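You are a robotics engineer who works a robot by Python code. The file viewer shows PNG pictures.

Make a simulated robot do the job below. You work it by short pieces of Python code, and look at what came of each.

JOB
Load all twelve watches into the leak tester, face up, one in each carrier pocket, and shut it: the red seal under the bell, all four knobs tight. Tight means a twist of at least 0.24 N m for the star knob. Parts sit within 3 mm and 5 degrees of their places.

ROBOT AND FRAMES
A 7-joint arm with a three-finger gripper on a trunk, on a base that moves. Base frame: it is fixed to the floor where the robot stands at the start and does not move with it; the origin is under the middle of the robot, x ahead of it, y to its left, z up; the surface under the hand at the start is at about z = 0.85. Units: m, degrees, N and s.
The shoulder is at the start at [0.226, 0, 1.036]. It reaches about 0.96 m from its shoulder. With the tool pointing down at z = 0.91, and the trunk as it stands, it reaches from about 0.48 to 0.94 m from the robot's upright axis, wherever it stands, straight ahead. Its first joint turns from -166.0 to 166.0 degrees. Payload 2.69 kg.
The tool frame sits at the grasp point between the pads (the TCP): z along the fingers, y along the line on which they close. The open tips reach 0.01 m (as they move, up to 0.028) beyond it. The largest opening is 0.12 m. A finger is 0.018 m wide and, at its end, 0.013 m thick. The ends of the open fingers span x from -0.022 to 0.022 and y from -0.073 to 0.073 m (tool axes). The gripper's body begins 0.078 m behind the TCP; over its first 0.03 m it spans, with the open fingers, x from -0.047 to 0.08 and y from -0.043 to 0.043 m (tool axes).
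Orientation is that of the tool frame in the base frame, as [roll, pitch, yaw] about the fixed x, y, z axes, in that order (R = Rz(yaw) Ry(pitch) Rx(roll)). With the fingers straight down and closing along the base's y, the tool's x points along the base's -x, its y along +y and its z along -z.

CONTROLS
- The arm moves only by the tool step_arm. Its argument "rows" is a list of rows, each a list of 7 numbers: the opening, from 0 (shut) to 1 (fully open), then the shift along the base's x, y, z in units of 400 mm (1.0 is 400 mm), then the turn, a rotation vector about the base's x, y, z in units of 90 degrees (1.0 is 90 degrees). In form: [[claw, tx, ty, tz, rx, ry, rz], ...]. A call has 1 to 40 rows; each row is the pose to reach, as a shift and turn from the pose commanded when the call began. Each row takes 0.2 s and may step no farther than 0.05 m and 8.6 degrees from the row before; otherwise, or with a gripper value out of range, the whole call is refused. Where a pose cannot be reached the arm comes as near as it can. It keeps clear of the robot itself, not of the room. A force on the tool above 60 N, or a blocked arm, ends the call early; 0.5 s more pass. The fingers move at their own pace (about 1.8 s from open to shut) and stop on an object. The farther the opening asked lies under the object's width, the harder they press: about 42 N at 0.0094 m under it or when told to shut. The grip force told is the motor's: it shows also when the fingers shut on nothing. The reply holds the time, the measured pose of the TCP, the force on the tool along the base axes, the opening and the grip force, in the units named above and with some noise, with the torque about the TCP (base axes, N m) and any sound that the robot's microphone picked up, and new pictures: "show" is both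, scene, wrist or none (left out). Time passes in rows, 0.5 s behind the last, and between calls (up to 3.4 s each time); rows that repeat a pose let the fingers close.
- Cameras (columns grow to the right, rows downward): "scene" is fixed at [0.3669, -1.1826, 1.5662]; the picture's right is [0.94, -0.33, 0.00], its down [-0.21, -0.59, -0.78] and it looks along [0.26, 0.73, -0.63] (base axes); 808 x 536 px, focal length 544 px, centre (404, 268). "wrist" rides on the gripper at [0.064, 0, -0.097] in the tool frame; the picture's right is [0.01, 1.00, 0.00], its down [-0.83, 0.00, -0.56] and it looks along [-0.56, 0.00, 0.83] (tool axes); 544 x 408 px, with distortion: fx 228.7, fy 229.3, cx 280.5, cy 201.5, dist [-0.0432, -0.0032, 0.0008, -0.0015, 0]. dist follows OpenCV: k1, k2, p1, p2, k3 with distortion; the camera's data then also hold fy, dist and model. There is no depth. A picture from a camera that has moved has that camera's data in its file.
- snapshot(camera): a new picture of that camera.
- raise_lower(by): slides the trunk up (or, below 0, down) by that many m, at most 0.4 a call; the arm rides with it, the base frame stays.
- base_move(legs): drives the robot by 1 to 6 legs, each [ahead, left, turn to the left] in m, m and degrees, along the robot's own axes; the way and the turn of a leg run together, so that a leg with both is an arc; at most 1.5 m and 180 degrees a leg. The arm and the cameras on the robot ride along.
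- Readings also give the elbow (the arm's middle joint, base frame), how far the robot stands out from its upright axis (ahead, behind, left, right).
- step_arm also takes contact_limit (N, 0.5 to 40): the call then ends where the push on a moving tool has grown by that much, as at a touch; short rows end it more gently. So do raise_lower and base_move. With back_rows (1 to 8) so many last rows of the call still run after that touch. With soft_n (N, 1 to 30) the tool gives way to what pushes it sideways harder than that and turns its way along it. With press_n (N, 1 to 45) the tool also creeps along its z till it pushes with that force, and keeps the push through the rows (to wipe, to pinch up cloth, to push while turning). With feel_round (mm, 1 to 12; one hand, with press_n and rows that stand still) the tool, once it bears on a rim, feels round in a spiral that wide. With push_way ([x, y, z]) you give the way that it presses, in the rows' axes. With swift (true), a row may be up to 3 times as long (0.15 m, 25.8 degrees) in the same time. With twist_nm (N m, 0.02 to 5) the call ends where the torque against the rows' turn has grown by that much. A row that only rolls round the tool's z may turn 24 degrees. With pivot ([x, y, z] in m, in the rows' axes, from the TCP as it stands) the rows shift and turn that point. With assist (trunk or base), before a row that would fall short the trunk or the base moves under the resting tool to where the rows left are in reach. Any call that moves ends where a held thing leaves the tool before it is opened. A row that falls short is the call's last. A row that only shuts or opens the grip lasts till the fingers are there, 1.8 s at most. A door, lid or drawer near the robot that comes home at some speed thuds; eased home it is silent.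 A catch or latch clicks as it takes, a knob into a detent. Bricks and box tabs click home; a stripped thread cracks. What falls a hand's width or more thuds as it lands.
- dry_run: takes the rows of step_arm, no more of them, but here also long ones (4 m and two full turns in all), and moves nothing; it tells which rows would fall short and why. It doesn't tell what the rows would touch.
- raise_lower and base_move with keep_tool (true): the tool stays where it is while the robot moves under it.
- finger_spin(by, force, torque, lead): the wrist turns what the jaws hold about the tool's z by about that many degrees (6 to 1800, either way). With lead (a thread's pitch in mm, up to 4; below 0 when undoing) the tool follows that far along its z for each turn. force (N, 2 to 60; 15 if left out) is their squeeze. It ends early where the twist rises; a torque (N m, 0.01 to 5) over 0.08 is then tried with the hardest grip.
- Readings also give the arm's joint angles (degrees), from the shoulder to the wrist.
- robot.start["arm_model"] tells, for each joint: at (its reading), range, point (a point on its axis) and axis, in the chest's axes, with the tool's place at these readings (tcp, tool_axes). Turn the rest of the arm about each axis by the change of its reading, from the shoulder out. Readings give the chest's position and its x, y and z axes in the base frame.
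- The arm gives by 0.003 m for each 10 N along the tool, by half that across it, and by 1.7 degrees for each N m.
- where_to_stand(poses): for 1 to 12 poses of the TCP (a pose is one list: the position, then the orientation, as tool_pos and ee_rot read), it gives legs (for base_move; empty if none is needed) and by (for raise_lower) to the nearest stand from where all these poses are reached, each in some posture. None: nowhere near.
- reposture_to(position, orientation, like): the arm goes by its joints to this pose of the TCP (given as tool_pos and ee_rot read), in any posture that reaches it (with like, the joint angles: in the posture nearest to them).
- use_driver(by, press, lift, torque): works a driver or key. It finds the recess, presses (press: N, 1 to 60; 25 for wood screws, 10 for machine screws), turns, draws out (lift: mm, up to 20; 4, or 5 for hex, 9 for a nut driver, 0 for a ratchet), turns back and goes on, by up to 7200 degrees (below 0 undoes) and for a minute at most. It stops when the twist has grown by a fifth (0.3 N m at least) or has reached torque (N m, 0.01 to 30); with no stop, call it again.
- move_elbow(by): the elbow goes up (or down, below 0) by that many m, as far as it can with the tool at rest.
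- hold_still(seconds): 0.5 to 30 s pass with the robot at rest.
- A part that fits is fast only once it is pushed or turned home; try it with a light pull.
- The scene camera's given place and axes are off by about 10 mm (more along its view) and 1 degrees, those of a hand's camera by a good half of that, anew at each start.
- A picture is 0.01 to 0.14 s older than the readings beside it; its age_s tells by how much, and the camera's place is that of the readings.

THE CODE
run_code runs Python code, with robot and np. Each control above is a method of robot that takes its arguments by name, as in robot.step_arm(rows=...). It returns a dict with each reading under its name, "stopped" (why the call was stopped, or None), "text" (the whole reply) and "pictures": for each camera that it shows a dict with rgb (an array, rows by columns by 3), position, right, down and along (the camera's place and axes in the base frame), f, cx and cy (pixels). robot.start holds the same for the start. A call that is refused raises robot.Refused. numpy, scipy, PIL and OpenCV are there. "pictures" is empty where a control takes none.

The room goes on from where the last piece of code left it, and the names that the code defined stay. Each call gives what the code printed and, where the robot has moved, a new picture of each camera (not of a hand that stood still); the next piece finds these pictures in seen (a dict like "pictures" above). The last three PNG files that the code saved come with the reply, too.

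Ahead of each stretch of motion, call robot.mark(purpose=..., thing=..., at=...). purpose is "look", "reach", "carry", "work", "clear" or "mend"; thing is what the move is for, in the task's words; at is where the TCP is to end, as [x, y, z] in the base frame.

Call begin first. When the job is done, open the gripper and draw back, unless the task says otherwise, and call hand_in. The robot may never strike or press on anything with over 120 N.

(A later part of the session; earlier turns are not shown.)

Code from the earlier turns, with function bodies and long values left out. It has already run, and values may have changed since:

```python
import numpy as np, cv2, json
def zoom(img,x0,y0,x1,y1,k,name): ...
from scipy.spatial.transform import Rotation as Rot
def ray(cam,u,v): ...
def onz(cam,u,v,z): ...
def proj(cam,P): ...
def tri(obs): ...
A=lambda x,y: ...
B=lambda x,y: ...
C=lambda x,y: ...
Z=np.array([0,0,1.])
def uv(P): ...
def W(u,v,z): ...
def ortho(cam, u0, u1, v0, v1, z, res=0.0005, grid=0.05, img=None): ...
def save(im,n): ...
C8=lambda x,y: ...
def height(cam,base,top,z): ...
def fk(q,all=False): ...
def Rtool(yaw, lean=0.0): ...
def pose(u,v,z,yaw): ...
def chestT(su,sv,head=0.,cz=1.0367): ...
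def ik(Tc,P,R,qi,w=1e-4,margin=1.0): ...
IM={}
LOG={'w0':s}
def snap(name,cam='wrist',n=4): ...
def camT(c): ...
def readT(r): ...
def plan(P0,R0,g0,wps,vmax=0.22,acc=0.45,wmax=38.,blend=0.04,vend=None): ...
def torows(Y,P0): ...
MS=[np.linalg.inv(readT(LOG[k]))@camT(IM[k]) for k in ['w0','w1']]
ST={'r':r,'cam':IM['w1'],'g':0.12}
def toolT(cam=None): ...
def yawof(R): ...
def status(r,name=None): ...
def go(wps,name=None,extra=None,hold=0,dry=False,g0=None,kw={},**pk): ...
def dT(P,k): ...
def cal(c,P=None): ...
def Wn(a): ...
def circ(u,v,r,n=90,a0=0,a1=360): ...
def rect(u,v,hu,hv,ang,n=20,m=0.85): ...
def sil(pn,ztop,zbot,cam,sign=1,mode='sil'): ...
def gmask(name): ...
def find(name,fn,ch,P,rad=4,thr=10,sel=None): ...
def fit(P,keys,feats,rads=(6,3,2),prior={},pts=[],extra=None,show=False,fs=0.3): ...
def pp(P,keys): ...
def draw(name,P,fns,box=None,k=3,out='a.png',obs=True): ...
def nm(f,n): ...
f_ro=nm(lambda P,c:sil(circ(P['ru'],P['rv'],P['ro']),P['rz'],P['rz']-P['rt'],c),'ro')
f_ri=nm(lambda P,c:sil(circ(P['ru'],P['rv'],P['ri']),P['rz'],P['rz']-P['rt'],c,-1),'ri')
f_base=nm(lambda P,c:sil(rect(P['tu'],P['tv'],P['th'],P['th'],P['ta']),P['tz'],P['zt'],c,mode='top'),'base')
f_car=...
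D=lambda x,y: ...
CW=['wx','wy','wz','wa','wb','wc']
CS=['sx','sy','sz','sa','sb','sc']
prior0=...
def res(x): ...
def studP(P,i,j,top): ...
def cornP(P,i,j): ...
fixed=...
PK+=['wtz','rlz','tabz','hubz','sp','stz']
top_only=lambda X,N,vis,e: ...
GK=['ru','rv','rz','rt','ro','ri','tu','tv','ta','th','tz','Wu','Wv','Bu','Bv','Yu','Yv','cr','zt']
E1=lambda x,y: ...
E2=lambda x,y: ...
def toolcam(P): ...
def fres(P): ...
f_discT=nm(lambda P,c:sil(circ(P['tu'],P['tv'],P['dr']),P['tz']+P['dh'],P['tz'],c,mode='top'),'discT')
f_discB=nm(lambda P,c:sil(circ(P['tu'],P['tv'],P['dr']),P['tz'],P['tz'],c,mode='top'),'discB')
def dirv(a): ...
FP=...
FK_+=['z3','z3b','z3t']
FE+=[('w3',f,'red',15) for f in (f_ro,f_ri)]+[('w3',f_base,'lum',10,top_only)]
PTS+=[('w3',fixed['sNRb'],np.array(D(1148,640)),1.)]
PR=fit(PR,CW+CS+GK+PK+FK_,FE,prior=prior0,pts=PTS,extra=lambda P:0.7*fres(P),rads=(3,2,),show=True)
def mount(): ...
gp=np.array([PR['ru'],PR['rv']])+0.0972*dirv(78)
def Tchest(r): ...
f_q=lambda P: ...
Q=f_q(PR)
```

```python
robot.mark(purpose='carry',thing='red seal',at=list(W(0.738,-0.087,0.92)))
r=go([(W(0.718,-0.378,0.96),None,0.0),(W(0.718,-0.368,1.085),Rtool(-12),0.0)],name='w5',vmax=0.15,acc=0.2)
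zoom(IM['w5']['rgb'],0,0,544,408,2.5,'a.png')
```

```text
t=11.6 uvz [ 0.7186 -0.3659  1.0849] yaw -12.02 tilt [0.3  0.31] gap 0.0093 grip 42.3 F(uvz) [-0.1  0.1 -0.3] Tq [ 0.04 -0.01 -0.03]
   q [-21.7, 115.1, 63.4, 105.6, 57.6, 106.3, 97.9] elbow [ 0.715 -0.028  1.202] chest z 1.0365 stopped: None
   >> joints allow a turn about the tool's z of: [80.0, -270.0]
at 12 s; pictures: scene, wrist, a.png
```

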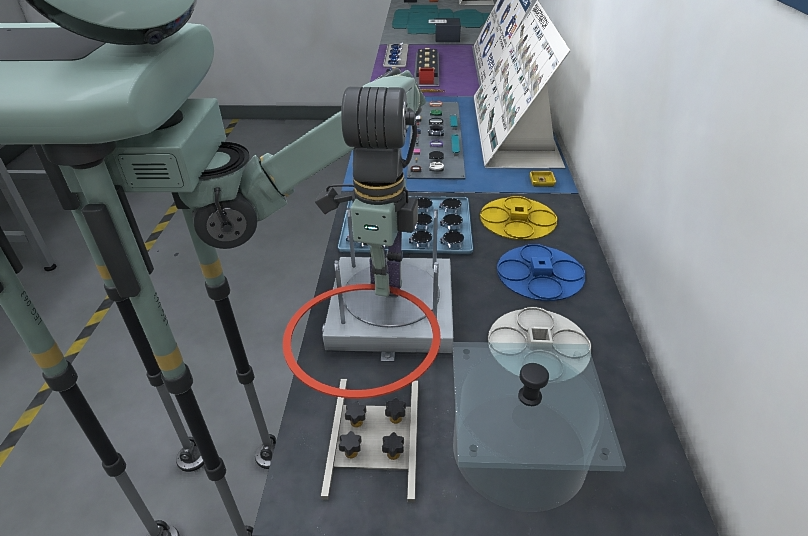

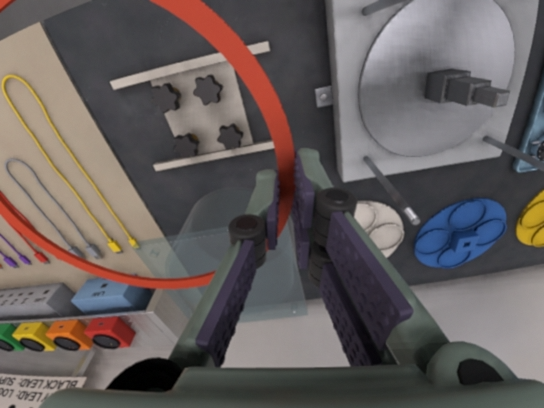

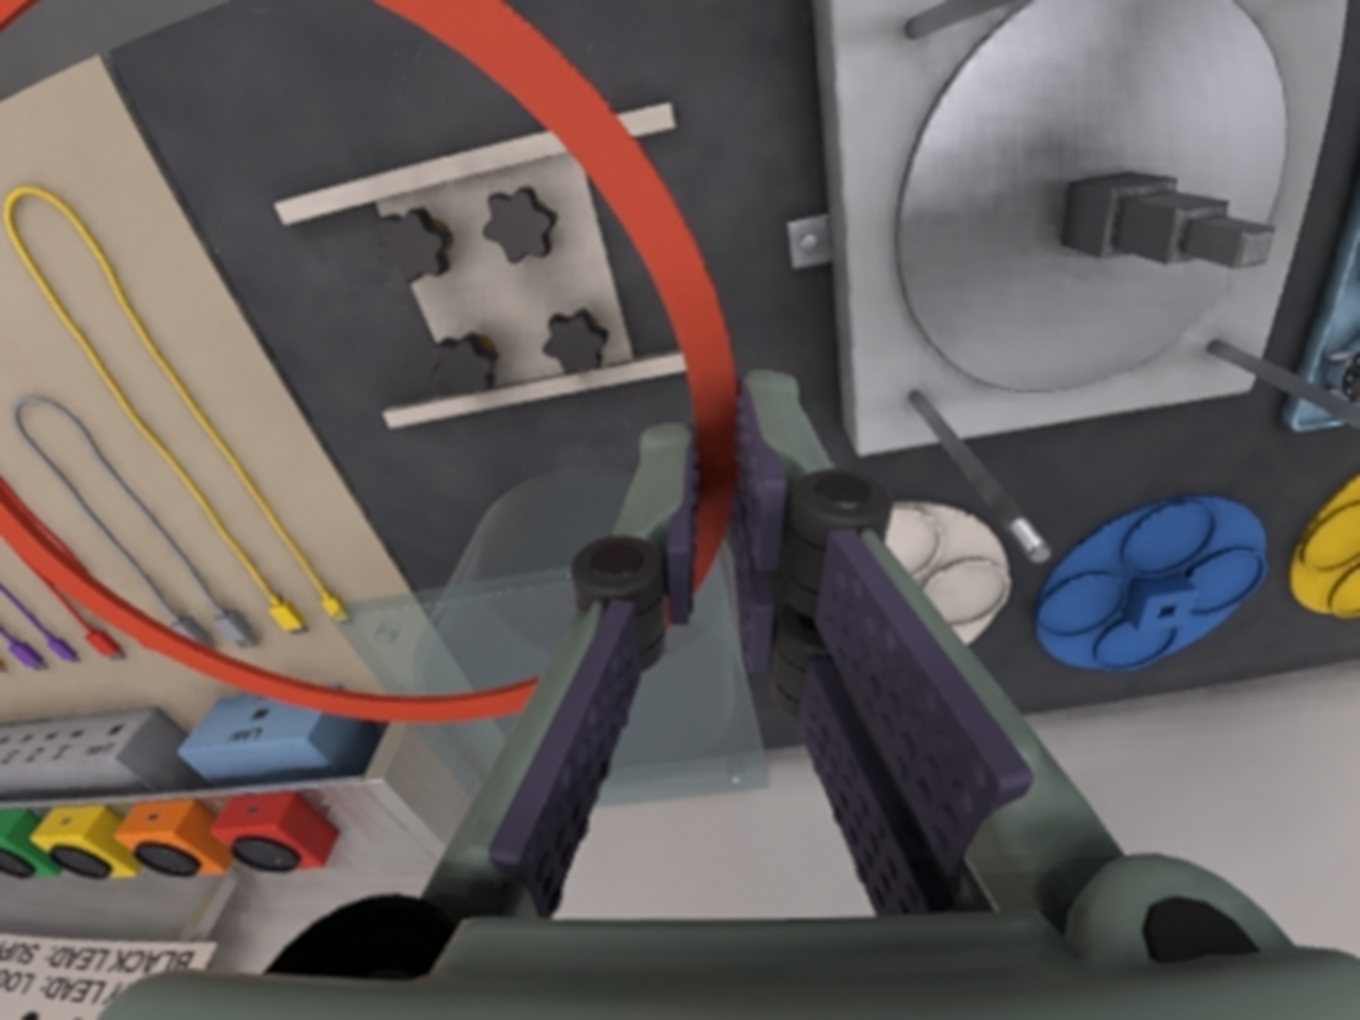

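```python
snap('s5','scene',6)
PR.update(hu=0.69,hv=-0.46,hz=1.061,ha=0.,hb=0.)
def heldring(P,c,r_,sg):
    X,N,vis=sil(circ(P['hu'],P['hv'],r_),P['hz'],P['hz']-0.001,c,sg,mode='top');q=uv(X)
    X=X+Z*((q[:,0]-P['hu'])*P['ha']+(q[:,1]-P['hv'])*P['hb'])[:,None];return X,N,vis
f_ho=nm(lambda P,c:heldring(P,c,P['ro'],1),'ho');f_hi=nm(lambda P,c:heldring(P,c,P['ri'],-1),'hi')
T4,T5=toolT(IM['w4']),toolT(IM['w5']);c0=uv((T5@np.linalg.inv(T4)@np.r_[W(0.6965,-0.473,0.8612),1])[:3]);PR.update(hu=c0[0],hv=c0[1],hz=c0[2])
HK=['hu','hv','hz','ha','hb']
Q=fit(PR,HK,[('w5',f,'red',15,top_only) for f in (f_ho,f_hi)],rads=(5,3,2),show=True);pp(Q,HK)
Q=fit(PR,HK,[('s5',f,'red',15,top_only) for f in (f_ho,f_hi)],rads=(5,3,2),show=True);pp(Q,HK)
Q=fit(PR,HK,[(n,f,'red',15,top_only) for n in ('w5','s5') for f in (f_ho,f_hi)],rads=(5,3,2),show=True);pp(Q,HK)
print('in tool',(np.linalg.inv(T5)@np.r_[W(Q['hu'],Q['hv'],Q['hz']),1])[:3])
# tester alone per picture
for n in ['s0','w1','w2','w5']:
    Q2=fit(PR,['tu','tv'],[(n,f_base,'lum',10,top_only)],rads=(3,2));print(n,end=' ');pp(Q2,['tu','tv'])
for n in ['s0','w0','w1','w2','w3','w5']:
    Q2=fit(PR,['Bu','Bv'],[(n,f_car['B'],'blue',8)],rads=(3,2));print(n,end=' ');pp(Q2,['Bu','Bv'])
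draw('w5',PR,[f_base,f_discB,f_discT]+list(f_car.values())+[np.array([studP(PR,i,j,t) for i in (-1,1) for j in (-1,1) for t in (0,1)])],box=(300,0,544,280),k=5,out='a.png',obs=False);
```

```text
w5 ho 25 med 0.01 mad 0.07
   w5 hi 15 med 0.03 mad 0.12
hu=0.6948(0.1) hv=-0.4604(0.1) hz=1.0596(0.3) ha=0.0112(2.8) hb=-0.0079(2.1)
   s5 ho 45 med 0.05 mad 0.09
   s5 hi 40 med 0.01 mad 0.06
hu=0.6947(0.1) hv=-0.4619(0.4) hz=1.0595(0.5) ha=-0.0003(1.5) hb=-0.0021(1.7)
   w5 ho 25 med -0.24 mad 0.24
   w5 hi 15 med 0.55 mad 0.55
   s5 ho 45 med 0.01 mad 0.26
   s5 hi 40 med 0.86 mad 0.86
hu=0.6943(0.1) hv=-0.4608(0.1) hz=1.0593(0.1) ha=0.0154(1.3) hb=-0.0060(1.2)
in tool [ 0.0041 -0.0981  0.025 ]
s0 tu=0.7178(0.1) tv=-0.1826(0.3)
w1 tu=0.7177(0.1) tv=-0.1828(0.1)
w2 tu=0.7175(38550.9) tv=-0.1825(1762502.1)
w5 tu=0.7177(0.1) tv=-0.1807(0.2)
s0 Bu=1.0262(0.1) Bv=-0.0666(0.2)
w0 Bu=1.0259(0.2) Bv=-0.0659(0.2)
w1 Bu=1.0263(0.1) Bv=-0.0671(0.1)
w2 Bu=1.0265(0.2) Bv=-0.0667(0.3)
w3 Bu=1.0247(0.6) Bv=-0.0677(0.3)
w5 Bu=1.0265(0.2) Bv=-0.0635(0.2)
at 12 s; pictures: a.png
```

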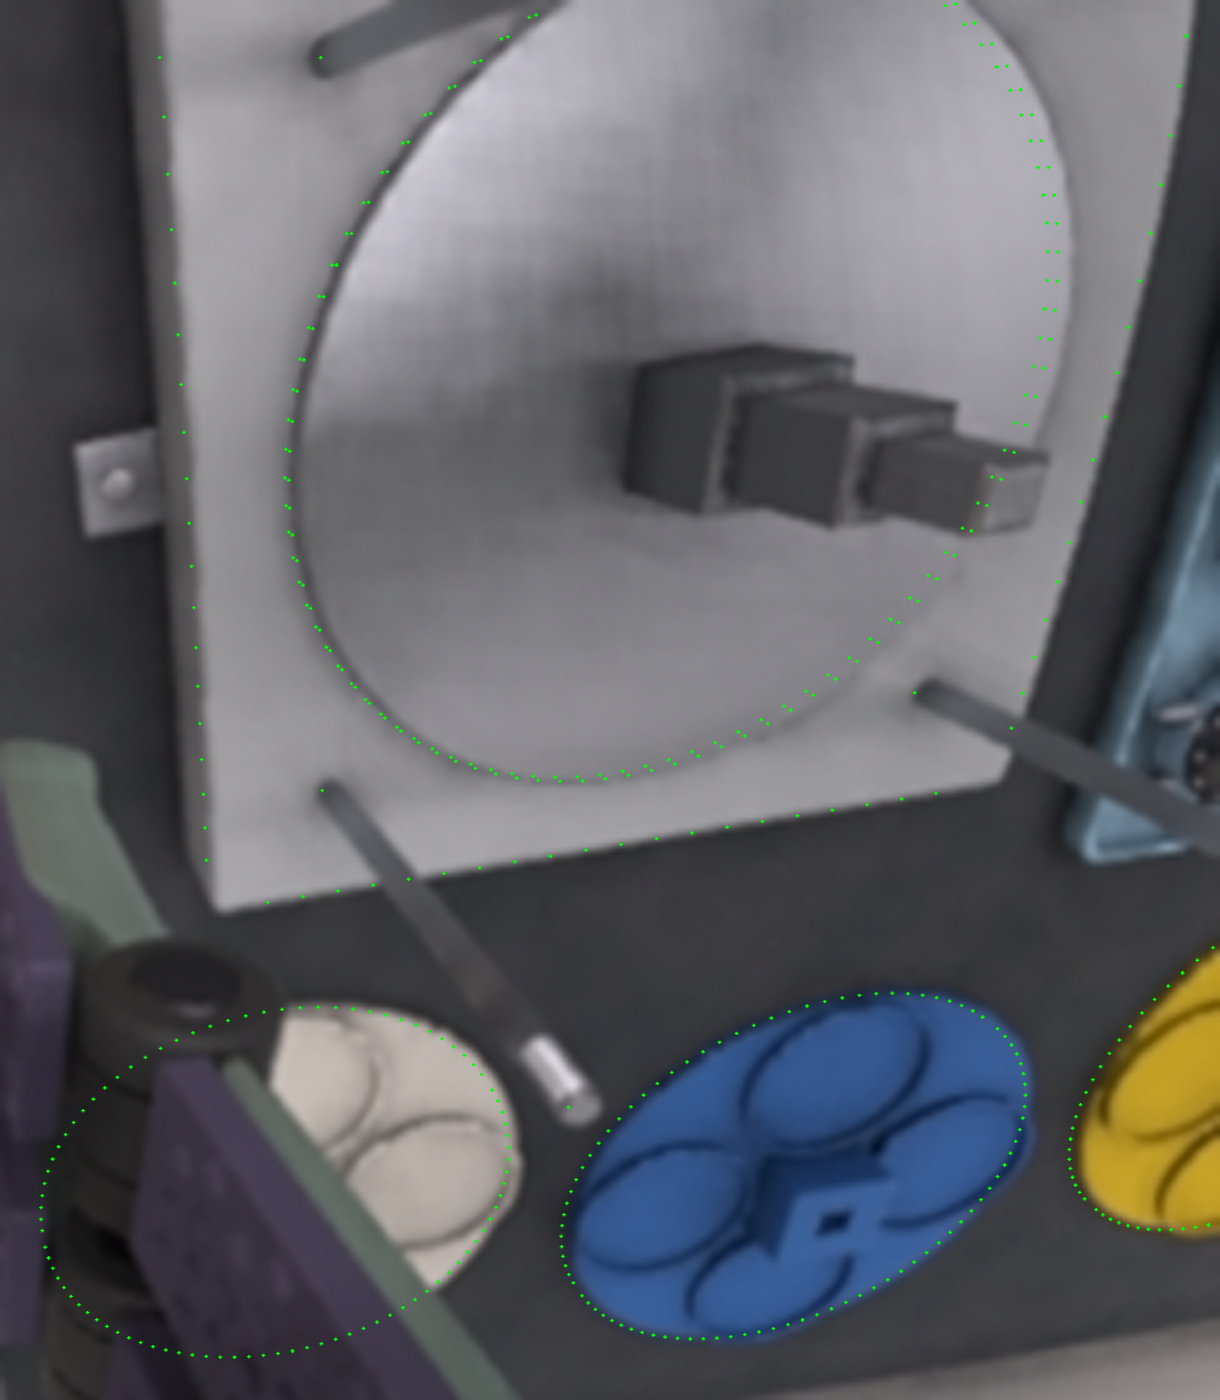

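```python
CHEST=[]
def chestAvg():
    a=np.mean(CHEST[-12:],0);T=np.eye(4);T[:3,:3]=Rot.from_euler('z',a[3]).as_matrix();T[:3,3]=a[:3];return T
for k in ['w2','w3','w4','w5']:
    r_=LOG[k];ax=np.array(r_['chest axes']);print(ax[0],r_['chest position']);CHEST.append(np.r_[r_['chest position'],np.arctan2(-ax[0,1],ax[0,0])])
print(np.degrees(CHEST[-1][3]))
def rep(T): return np.r_[1000*uv(T[:3,3]),np.degrees(uv(T[:3,2])[:2]),yawof(T[:3,:3])]
for k in ['w1','w2','w3','w4','w5']:
    r_=LOG[k];F=chestAvg()@fk(r_['joint angles']);print(k,'fk',rep(F).round(2),' cam-fk',(rep(toolT(IM[k]))-rep(F)).round(2),' read-fk',(rep(readT(r_))-rep(F)).round(2))
```

```text
[ 0.9353 -0.3539  0.    ] [0.2432, -0.2185, 1.0365]
[ 0.9353 -0.3539  0.    ] [0.2432, -0.2185, 1.0365]
[ 0.9353 -0.3539  0.    ] [0.2432, -0.2185, 1.0365]
[ 0.9353 -0.3539  0.    ] [0.2432, -0.2185, 1.0365]
20.725703695605286
w1 fk [ 638.48  293.61 1170.79   -0.06   -0.14   41.87]  cam-fk [ 188.41 -324.32    0.01    0.09    0.06  -41.46]  read-fk [ 188.82 -323.62    0.31    0.06    0.04  -41.37]
w2 fk [799.01 -64.25 990.02  -0.06  -0.04  35.45]  cam-fk [ -87.91 -340.97   -1.16    0.05   -0.01  -41.41]  read-fk [ -89.49 -342.29   -0.32    0.05   -0.06  -41.25]
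w3 fk [787.94 -36.22 905.53  -0.04  -0.18  29.33]  cam-fk [ -66.45 -340.27   -1.54   -0.16    0.03  -41.45]  read-fk [ -67.17 -339.64   -0.13   -0.1     0.01  -41.43]
w4 fk [789.47 -36.99 885.84  -0.03   0.33  29.31]  cam-fk [ -68.42 -341.57   -0.51    0.29   -0.2   -41.37]  read-fk [ -68.29 -339.68    0.86    0.31    0.02  -41.41]
w5 fk [ 780.08  -31.49 1085.89   -0.01    0.31   29.23]  cam-fk [ -61.44 -334.41   -0.96    0.32   -0.01  -41.26]  read-fk [ -60.83 -335.11    0.11    0.35   -0.18  -41.43]
at 12 s; pictures: none, as the robot has not moved
```

```python
CHEST=[np.r_[c[:3],-c[3]] for c in CHEST]
for k in ['w1','w2','w3','w4','w5']:
    r_=LOG[k];F=Tchest(r_)@fk(r_['joint angles']);print(k,'fk',rep(F).round(2),' cam-fk',(rep(toolT(IM[k]))-rep(F)).round(2),' read-fk',(rep(readT(r_))-rep(F)).round(2))
r_=LOG['w0'];F=Tchest(r_)@fk(r_['joint angles']);print(rep(F).round(2),' cam-fk',(rep(toolT(IM['w0']))-rep(F)).round(2),' read-fk',(rep(readT(r_))-rep(F)).round(2))
```

```text
w1 fk [ 826.41  -29.45 1170.76   -0.14   -0.06    0.43]  cam-fk [ 0.48 -1.26  0.05  0.17 -0.02 -0.02]  read-fk [ 0.89 -0.56  0.34  0.14 -0.04  0.07]
w2 fk [ 710.17 -404.21  990.02   -0.07    0.01   -6.  ]  cam-fk [ 0.92 -1.   -1.16  0.06 -0.06  0.04]  read-fk [-0.66 -2.32 -0.32  0.06 -0.11  0.2 ]
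w3 fk [ 720.43 -375.89  905.53   -0.15   -0.11  -12.12]  cam-fk [ 1.07 -0.61 -1.54 -0.05 -0.05 -0.  ]  read-fk [ 0.34  0.02 -0.13  0.01 -0.07  0.02]
w4 fk [ 721.07 -377.48  885.84    0.2     0.27  -12.14]  cam-fk [-0.02 -1.09 -0.51  0.07 -0.13  0.08]  read-fk [0.12 0.81 0.86 0.08 0.08 0.04]
w5 fk [ 717.67 -367.13 1085.89    0.2     0.24  -12.22]  cam-fk [ 0.96  1.23 -0.96  0.1   0.06  0.19]  read-fk [ 1.58  0.54  0.11  0.14 -0.11  0.02]
[ 574.88  309.48 1170.99   -0.1    -0.11   21.15]  cam-fk [-0.79  0.92 -0.23  0.13 -0.    0.01]  read-fk [ 0.83  1.17 -0.49  0.05 -0.01 -0.05]
at 12 s; pictures: none, as the robot has not moved
```

```python
MOUNT=mount();MOUNT[:3,3]=[0.064,0.0,-0.0965]
def dvec(T,F): return np.r_[T[:3,3]-F[:3,3],Rot.from_matrix(T[:3,:3]@F[:3,:3].T).as_rotvec()]
def addv(F,d):
    T=F.copy();T[:3,3]+=d[:3];T[:3,:3]=Rot.from_rotvec(d[3:]).as_matrix()@F[:3,:3];return T
HIST=[]   # (joint angles, deviation of the noisy readings from the model)
def devi(r_,raw):
    F=Tchest(r_)@fk(r_['joint angles']);return F,(dvec(raw@np.linalg.inv(MOUNT),F)+dvec(readT(r_),F))/2
def bias(q):
    w=np.array([0.15+np.exp(-0.5*(np.linalg.norm((np.array(q)-h[0])*[1,1,1,1,.5,.5,.3])/35)**2) for h in HIST])
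    return (w[:,None]*np.array([h[1] for h in HIST])).sum(0)/(w.sum()+1.0)
def fuse(r_,raw):
    F,d=devi(r_,raw);b=bias(r_['joint angles']);return addv(F,b+0.2*(d-b))
def setcam(p,T):
    p['T']=T;C_=T@MOUNT;p['right'],p['down'],p['along'],p['position']=C_[:3,0],C_[:3,1],C_[:3,2],C_[:3,3]
for k in ['w0','w1','w2','w3','w4','w5']:
    IM[k]=dict(IM[k]);IM[k].setdefault('raw',camT(IM[k]));HIST.append((np.array(LOG[k]['joint angles']),devi(LOG[k],IM[k]['raw'])[1]))
def refuse():
    for k in IM:
        if 'raw' in IM[k] and k in LOG: setcam(IM[k],fuse(LOG[k],IM[k]['raw']))
refuse()
def mount(): return MOUNT
ST['cam']=IM['w5'];ST['C']=IM['w5']['T'].copy()
def toolT(cam=None): return (ST['cam'] if cam is None else cam)['T']
def status(r,name=None,quiet=False):
    ST['r']=r
    p=snap(name or 'last',n=4 if name else 1);p['raw']=camT(p);ST['cam']=p
    LOG[name or 'last']={k:v for k,v in r.items() if k!='pictures'}
    if np.linalg.norm(r['force'])<3 and r.get('stopped') is None: HIST.append((np.array(r['joint angles']),devi(r,p['raw'])[1]))
    setcam(p,fuse(r,p['raw']));T=p['T'];tilt=np.degrees(uv(T[:3,2])[:2])
    e=dvec(T,ST['C']);dv=devi(r,p['raw'])[1]
    print('t=%.1f'%r['clock'],'uvz',uv(T[:3,3]),'yaw %.2f'%yawof(T[:3,:3]),'tilt',np.round(tilt,2),'gap',r['finger_gap'],'grip',r['grasp_force'],'F',np.round(uv(r['force']),1),'Tq',np.round(uv(r['torque']),2))
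    print('   q',r['joint angles'],'elbow',np.round(uv(r['elbow']),3),'cz',r['chest position'][2],'err',np.round(1000*uv(e[:3]),1),np.round(np.degrees(uv(e[3:])),2),'dev',np.round(1000*uv(dv[:3]),1),'stop:',r['stopped'])
    known=('clock','tool_pos','ee_rot','force','torque','finger_gap','grasp_force','joint angles','elbow','trunk travel','robot x','stands out','chest','joints allow')
    for l in r['text'].split('\n'):
        if not l.startswith(known): print('   >>',l)
def go(wps,name=None,extra=None,hold=0,dry=False,g0=None,kw={},meas=0.4,**pk):
    # meas: how far the measured pose (rather than the tracked command) is taken as the start
    T=addv(ST['C'],meas*dvec(toolT(),ST['C']));P0=T[:3,3]
    Y=plan(P0,T[:3,:3],ST['g'] if g0 is None else g0,wps,**pk)
    if hold: Y=np.vstack([Y]+[Y[-1:]]*hold)
    for g in extra or []:
        y=Y[-1].copy();y[6]=g;Y=np.vstack([Y,y])
    rows=torows(Y,P0)
    if dry:
        print(len(rows),robot.dry_run(rows=rows)['text']);return Y
    r=robot.step_arm(rows=rows,**kw);ST['g']=Y[-1,6];ST['C']=addv(T,np.r_[Y[-1,:3]-P0,Y[-1,3:6]]);status(r,name)
    if r['stopped'] or kw.get('press_n') or kw.get('soft_n'): ST['C']=toolT().copy()
    return r
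FE+=[('w5',f_base,'lum',10,top_only),('w5',f_car['B'],'blue',8),('w4',f_base,'lum',10,top_only)]
PTS=[p for p in PTS if p[0]!='w3']
PR=fit(PR,CW+CS+GK+PK+FK_,FE,prior=prior0,pts=PTS,extra=lambda P:0.7*fres(P),rads=(3,2,));pp(PR,CW+CS);pp(PR,GK+PK[-6:]);pp(PR,FK_)
for n in ['s0','w0','w1','w2','w3','w5']:
    Q2=fit(PR,['Bu','Bv'],[(n,f_car['B'],'blue',8)],rads=(3,2));print(n,end=' ');pp(Q2,['Bu','Bv'])
for n in ['w5','s5']:
    Q=fit(PR,HK,[(n,f,'red',15,top_only) for f in (f_ho,f_hi)],rads=(5,3,2),prior={'ha':(0,0.003),'hb':(0,0.003)});pp(Q,HK)
    print('in tool',(np.linalg.inv(toolT())@np.r_[W(Q['hu'],Q['hv'],Q['hz']),1])[:3])
```

```text
wx=-0.0043(0.1) wy=-0.0042(0.2) wz=-0.0025(0.8) wa=0.0034(0.4) wb=0.0038(0.3) wc=0.0041(0.2) sx=0.0007(0.7) sy=-0.0078(0.8) sz=0.0020(0.7) sa=0.0092(0.5) sb=-0.0053(0.5) sc=0.0122(0.5)
ru=0.6997(0.4) rv=-0.4716(0.1) rz=0.8631(0.7) rt=0.0008(0.1) ro=0.1029(0.1) ri=0.0922(0.1) tu=0.7152(0.4) tv=-0.1820(0.1) ta=-0.0198(0.8) th=0.1142(0.1) tz=0.8897(0.8) Wu=0.9841(0.5) Wv=-0.2743(0.2) Bu=1.0229(0.5) Bv=-0.0660(0.2) Yu=1.0054(0.5) Yv=0.1414(0.2) cr=0.0906(0.1) zt=0.8529(0.8) wtz=0.8689(0.9) rlz=0.8593(0.8) tabz=0.8558(1.0) hubz=0.8769(0.9) sp=0.0818(0.1) stz=1.0280(0.8)
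z1=0.0100(0.3) z2=0.0286(0.4) hw=0.0088(0.1) fo=0.0131(0.1) pl=0.0468(0.3) z1b=0.0027(0.4) z2b=0.0028(0.3) z1t=0.0016(0.4) z2t=0.0007(0.2) z3=0.0288(0.4) z3b=0.0026(0.1) z3t=0.0004(0.2)
s0 Bu=1.0229(0.1) Bv=-0.0658(0.2)
w0 Bu=1.0231(0.2) Bv=-0.0662(0.2)
w1 Bu=1.0226(0.1) Bv=-0.0657(0.1)
w2 Bu=1.0231(0.2) Bv=-0.0661(0.2)
w3 Bu=1.0240(0.6) Bv=-0.0662(0.3)
w5 Bu=1.0231(0.1) Bv=-0.0662(0.1)
hu=0.6925(0.1) hv=-0.4612(0.1) hz=1.0629(0.4) ha=0.0032(3.0) hb=-0.0068(2.2)
in tool [ 0.0054 -0.0974  0.0221]
hu=0.6927(0.1) hv=-0.4607(0.4) hz=1.0616(0.4) ha=-0.0014(1.4) hb=-0.0014(1.5)
in tool [ 0.0054 -0.097   0.0235]
at 12 s; pictures: none, as the robot has not moved
```

```python
ring_t=np.array([0.0054,-0.0972,0.0228])
Rr=Rtool(-11);tc=W(PR['tu'],PR['tv'],0)-Rr@ring_t;g_=uv(tc)[:2];print(g_)
for i,j in [(-1,1),(1,1)]: print(Rr.T@(studP(PR,i,j,1)-W(*g_,0.92)))
robot.mark(purpose='carry',thing='red seal',at=list(W(*g_,0.92)))
r=go([(W(*g_,1.088),Rr,0.0),(W(*g_,0.99),None,0.0),(W(*g_,0.930),None,0.0)],name='w6',vmax=0.15,acc=0.25,blend=0.018,vend=0.12)
snap('s6','scene',6)
zoom(IM['w6']['rgb'],0,0,544,408,2.5,'a.png');zoom(IM['s6']['rgb'],310,180,470,360,6,'b.png')
```

```text
[ 0.739  -0.0876]
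[ 0.1    -0.0306 -0.108 ]
[-0.0612 -0.0026 -0.108 ]
t=15.7 uvz [ 0.7394 -0.0874  0.9306] yaw -11.15 tilt [ 0.04 -0.13] gap 0.0093 grip 41.7 F [-0.   0.6  1. ] Tq [0.04 0.03 0.02]
   q [-72.9, 100.8, 71.5, 131.7, 69.5, 96.1, 129.8] elbow [0.539 0.21  1.112] cz 1.0366 err [0.4 0.2 0.6] [-0.13 -0.04 -0.15] dev [ 1.3 -0.1 -0. ] stop: None
at 16 s; pictures: scene, wrist, a.png, b.png
```

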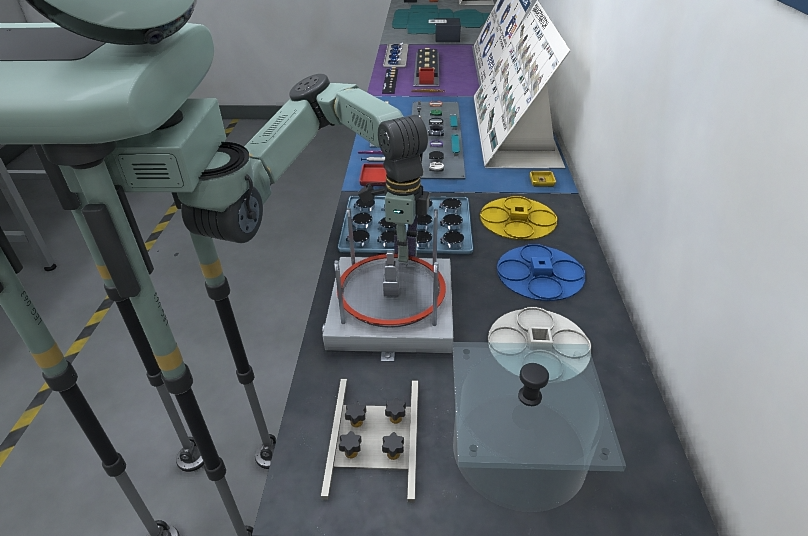

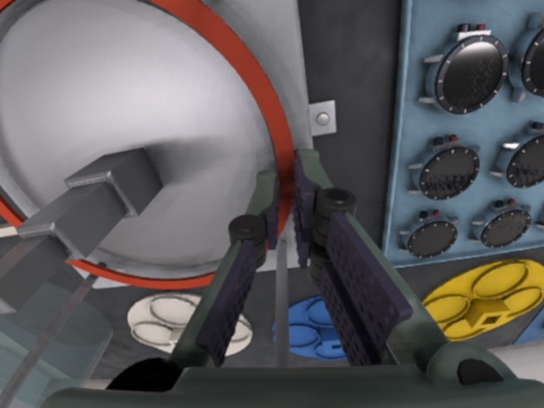

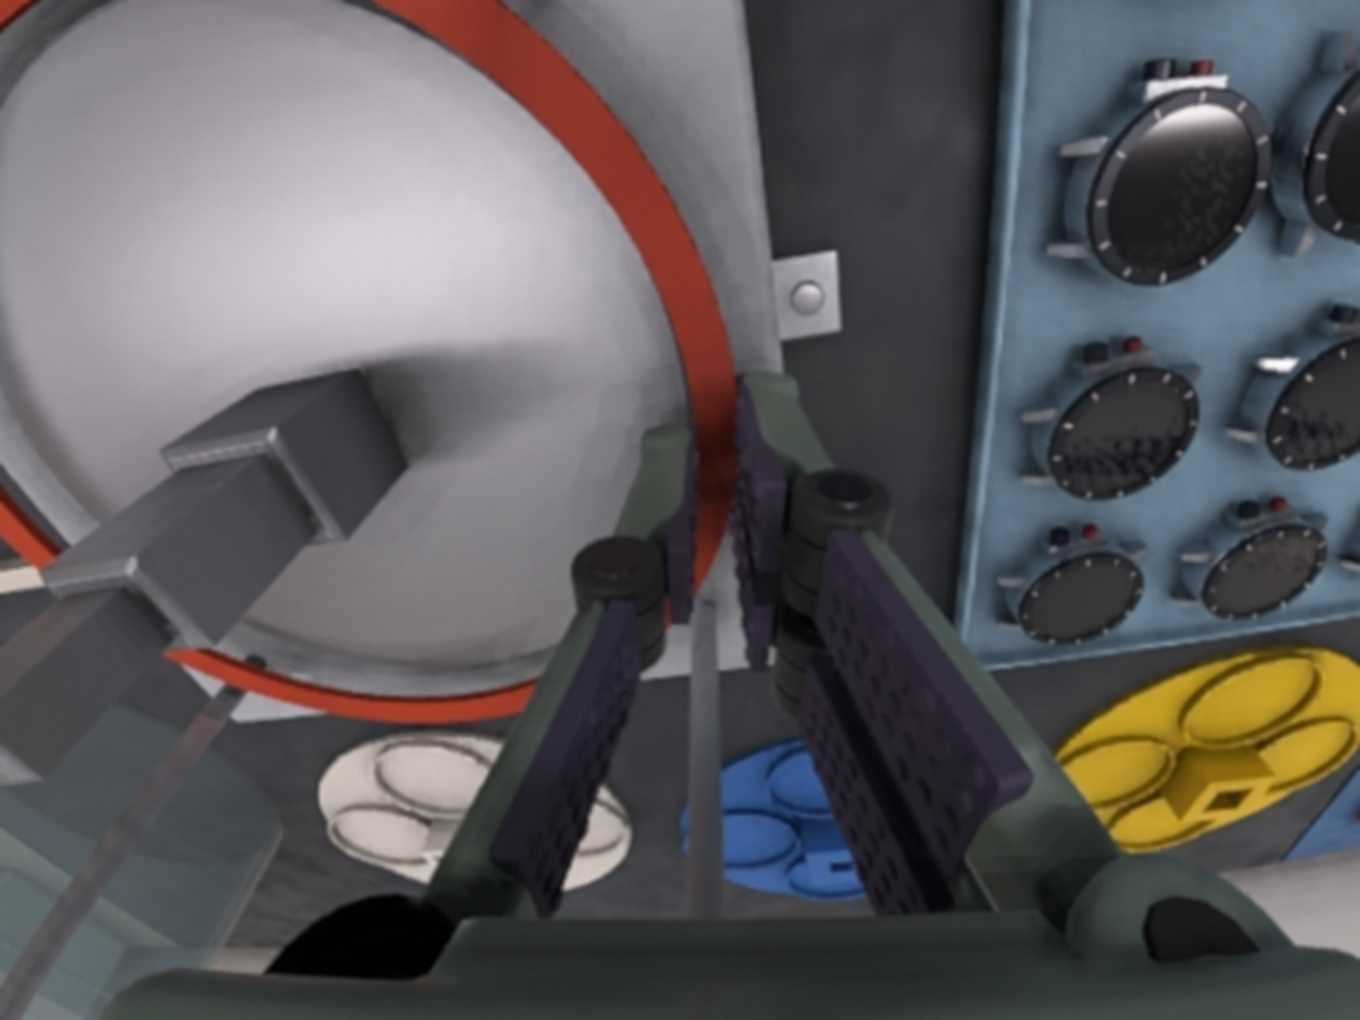

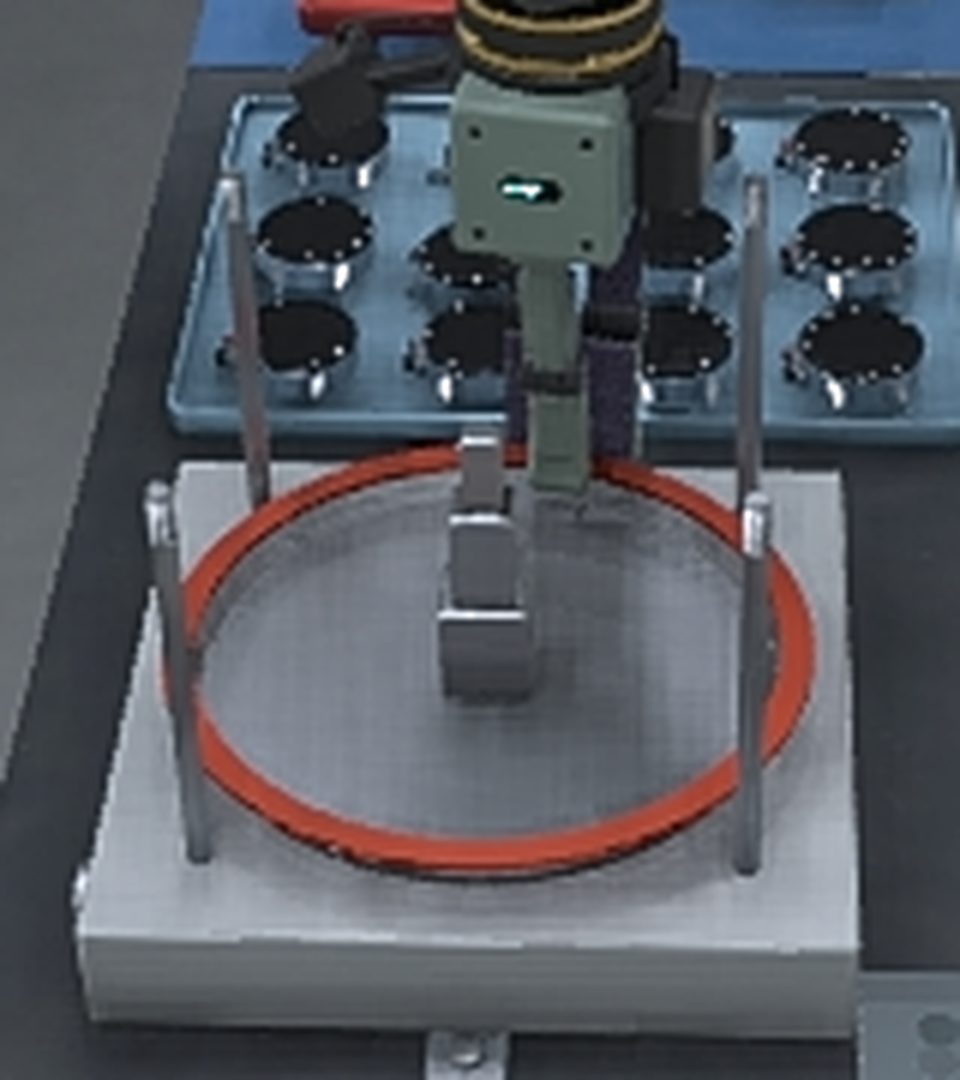

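```python
c0=uv(toolT()[:3,3]+toolT()[:3,:3]@ring_t);PR.update(hu=c0[0],hv=c0[1],hz=c0[2]);print(c0,PR['tu'],PR['tv'])
for n in ['w6','s6']:
    Q=fit(PR,HK,[(n,f,'red',15,top_only) for f in (f_ho,f_hi)],rads=(3,2),prior={'ha':(0,0.003),'hb':(0,0.003),'hz':(c0[2],0.0005)});pp(Q,HK)
Q2=fit(PR,['tu','tv'],[('w6',f_base,'lum',10,top_only)],rads=(3,2),show=True);pp(Q2,['tu','tv'])
PR.update(p1=0.014,p2=0.0105,p3=0.007,h1=0.036,h2=0.069,h3=0.10)
def postP(P,w,z):
    c,s_=np.cos(P['ta']),np.sin(P['ta']);return np.array([W(P['tu']+c*a*w-s_*b*w,P['tv']+s_*a*w+c*b*w,P['tz']+z) for a,b in [(-1,-1),(-1,1),(1,1),(1,-1)]])
def post(P): return np.vstack([postP(P,P['p1'],P['dh']),postP(P,P['p1'],P['h1']),postP(P,P['p2'],P['h1']),postP(P,P['p2'],P['h2']),postP(P,P['p3'],P['h2']),postP(P,P['p3'],P['h3'])])
draw('w6',PR,[f_base,f_discT,post(PR)],box=(0,0,340,330),k=4,out='a.png',obs=False);
draw('w5',PR,[post(PR)],box=(415,55,525,120),k=12,out='b.png',obs=False);
draw('w1',PR,[post(PR)],box=(110,0,190,40),k=14,out='c.png',obs=False);
```

```text
[ 0.7153 -0.1818  0.908 ] 0.7151591666438631 -0.18196001077194154
hu=0.7154(0.1) hv=-0.1820(0.1) hz=0.9084(0.3) ha=0.0023(2.7) hb=-0.0128(2.4)
hu=0.7150(0.1) hv=-0.1807(1.0) hz=0.9073(0.8) ha=-0.0030(2.1) hb=-0.0046(2.3)
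   w6 base 16 med -0.15 mad 0.18
tu=0.7158(0.2) tv=-0.1816(0.1)
at 16 s; pictures: a.png, b.png, c.png
```

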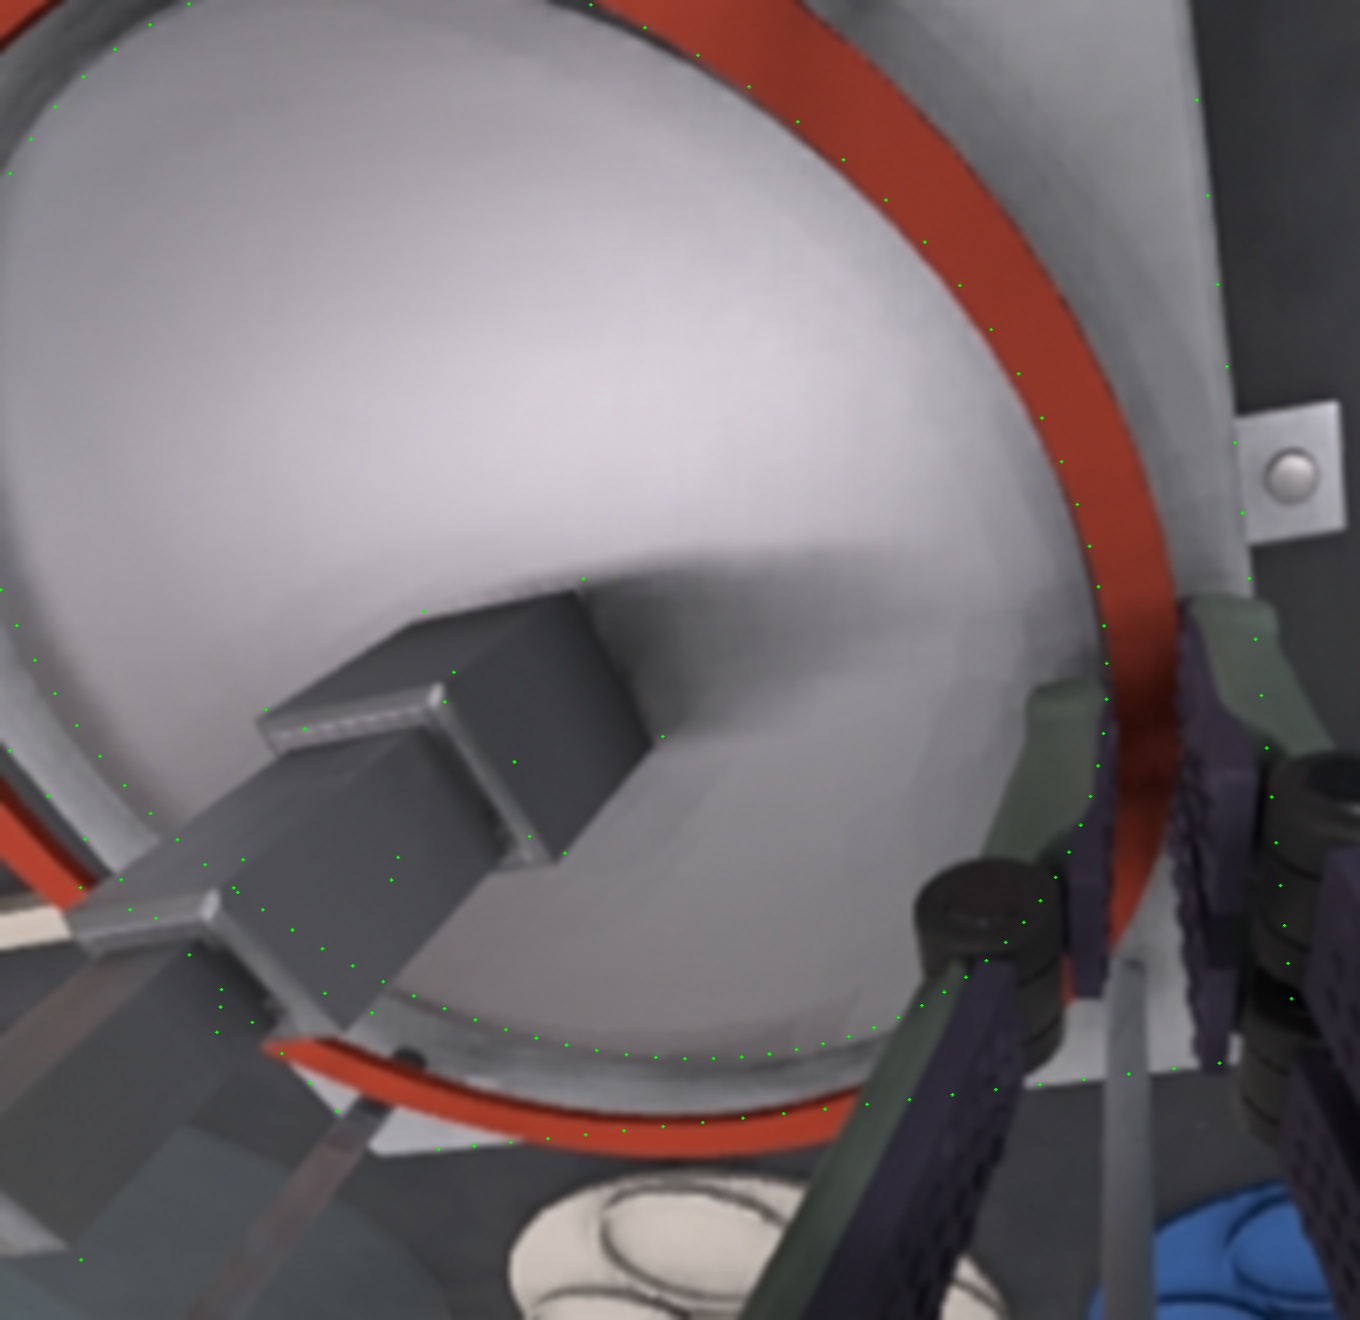

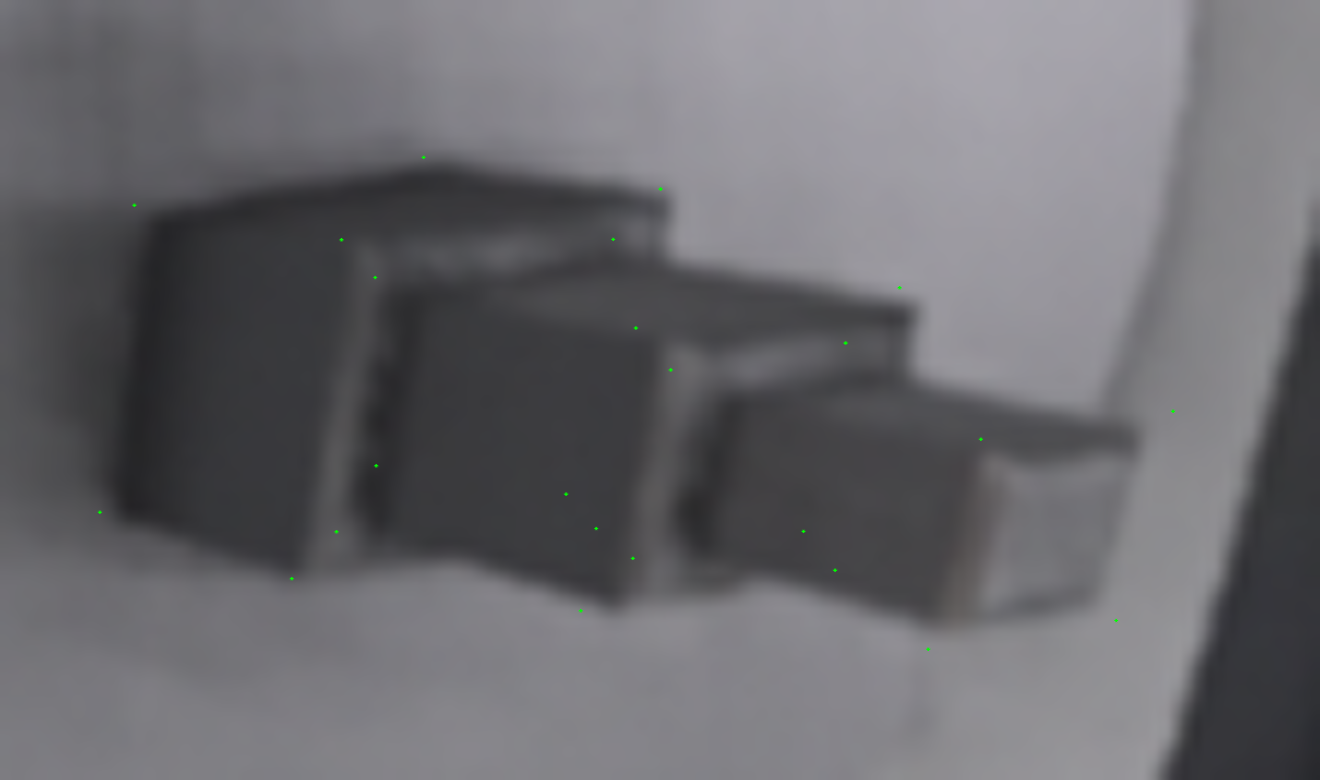

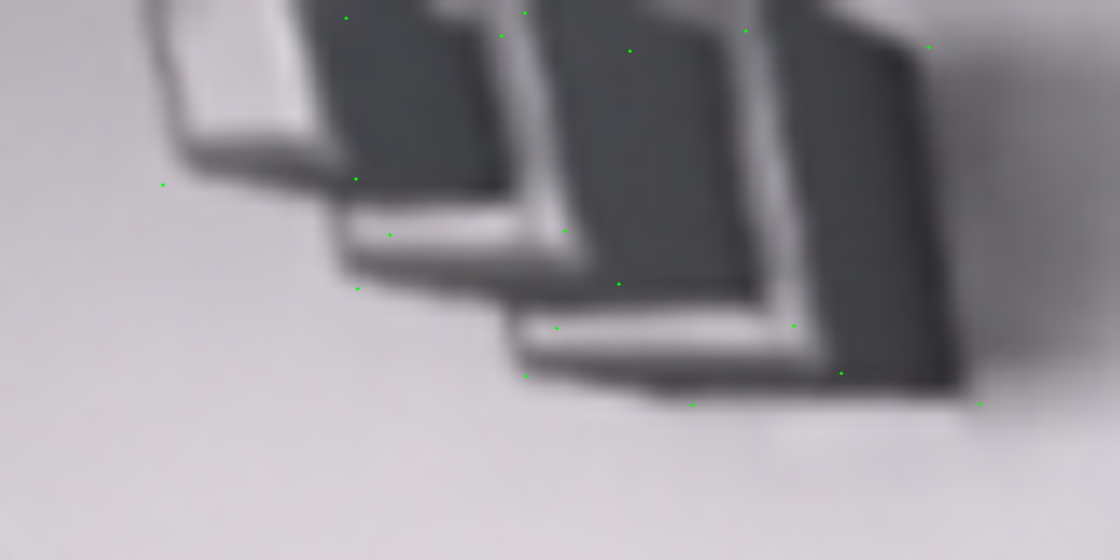

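```python
Rr2=Rot.from_rotvec(np.radians(1.1)*W(*dirv(-11),0)).as_matrix()@Rtool(-11)
tc=W(0.7154,-0.1818,0)-Rr2@ring_t;g_=uv(tc)[:2];print(g_)
r=go([(W(*g_,0.9245),Rr2,0.0),(W(*g_,0.9150),None,0.0)],name='w7',vmax=0.012,acc=0.1,wmax=3,blend=0.001,meas=0.8,kw=dict(contact_limit=2.5))
snap('s7','scene',6)
zoom(IM['w7']['rgb'],0,0,544,408,2.5,'a.png');zoom(IM['s7']['rgb'],325,240,460,345,8,'b.png')
```

```text
[ 0.7392 -0.0879]
t=17.3 uvz [ 0.7396 -0.0872  0.9227] yaw -10.58 tilt [0.01 0.66] gap 0.0093 grip 41.3 F [ 0.2  0.2 -0.5] Tq [-0.   -0.02  0.  ]
   q [-72.6, 100.8, 72.8, 132.2, 70.7, 95.7, 128.8] elbow [0.541 0.208 1.113] cz 1.0366 err [0.5 0.7 7.7] [-0.42  0.19  0.42] dev [ 1.2  0.  -0.1] stop: stopped in row 5: the force on the tool changed by as much as was asked; the commanded pose now lies on the row's line, as far along as the tool got
   >> stopped in row 5: the force on the tool changed by as much as was asked; the commanded pose now lies on the row's line, as far along as the tool got
at 17 s; pictures: scene, wrist, a.png, b.png
```

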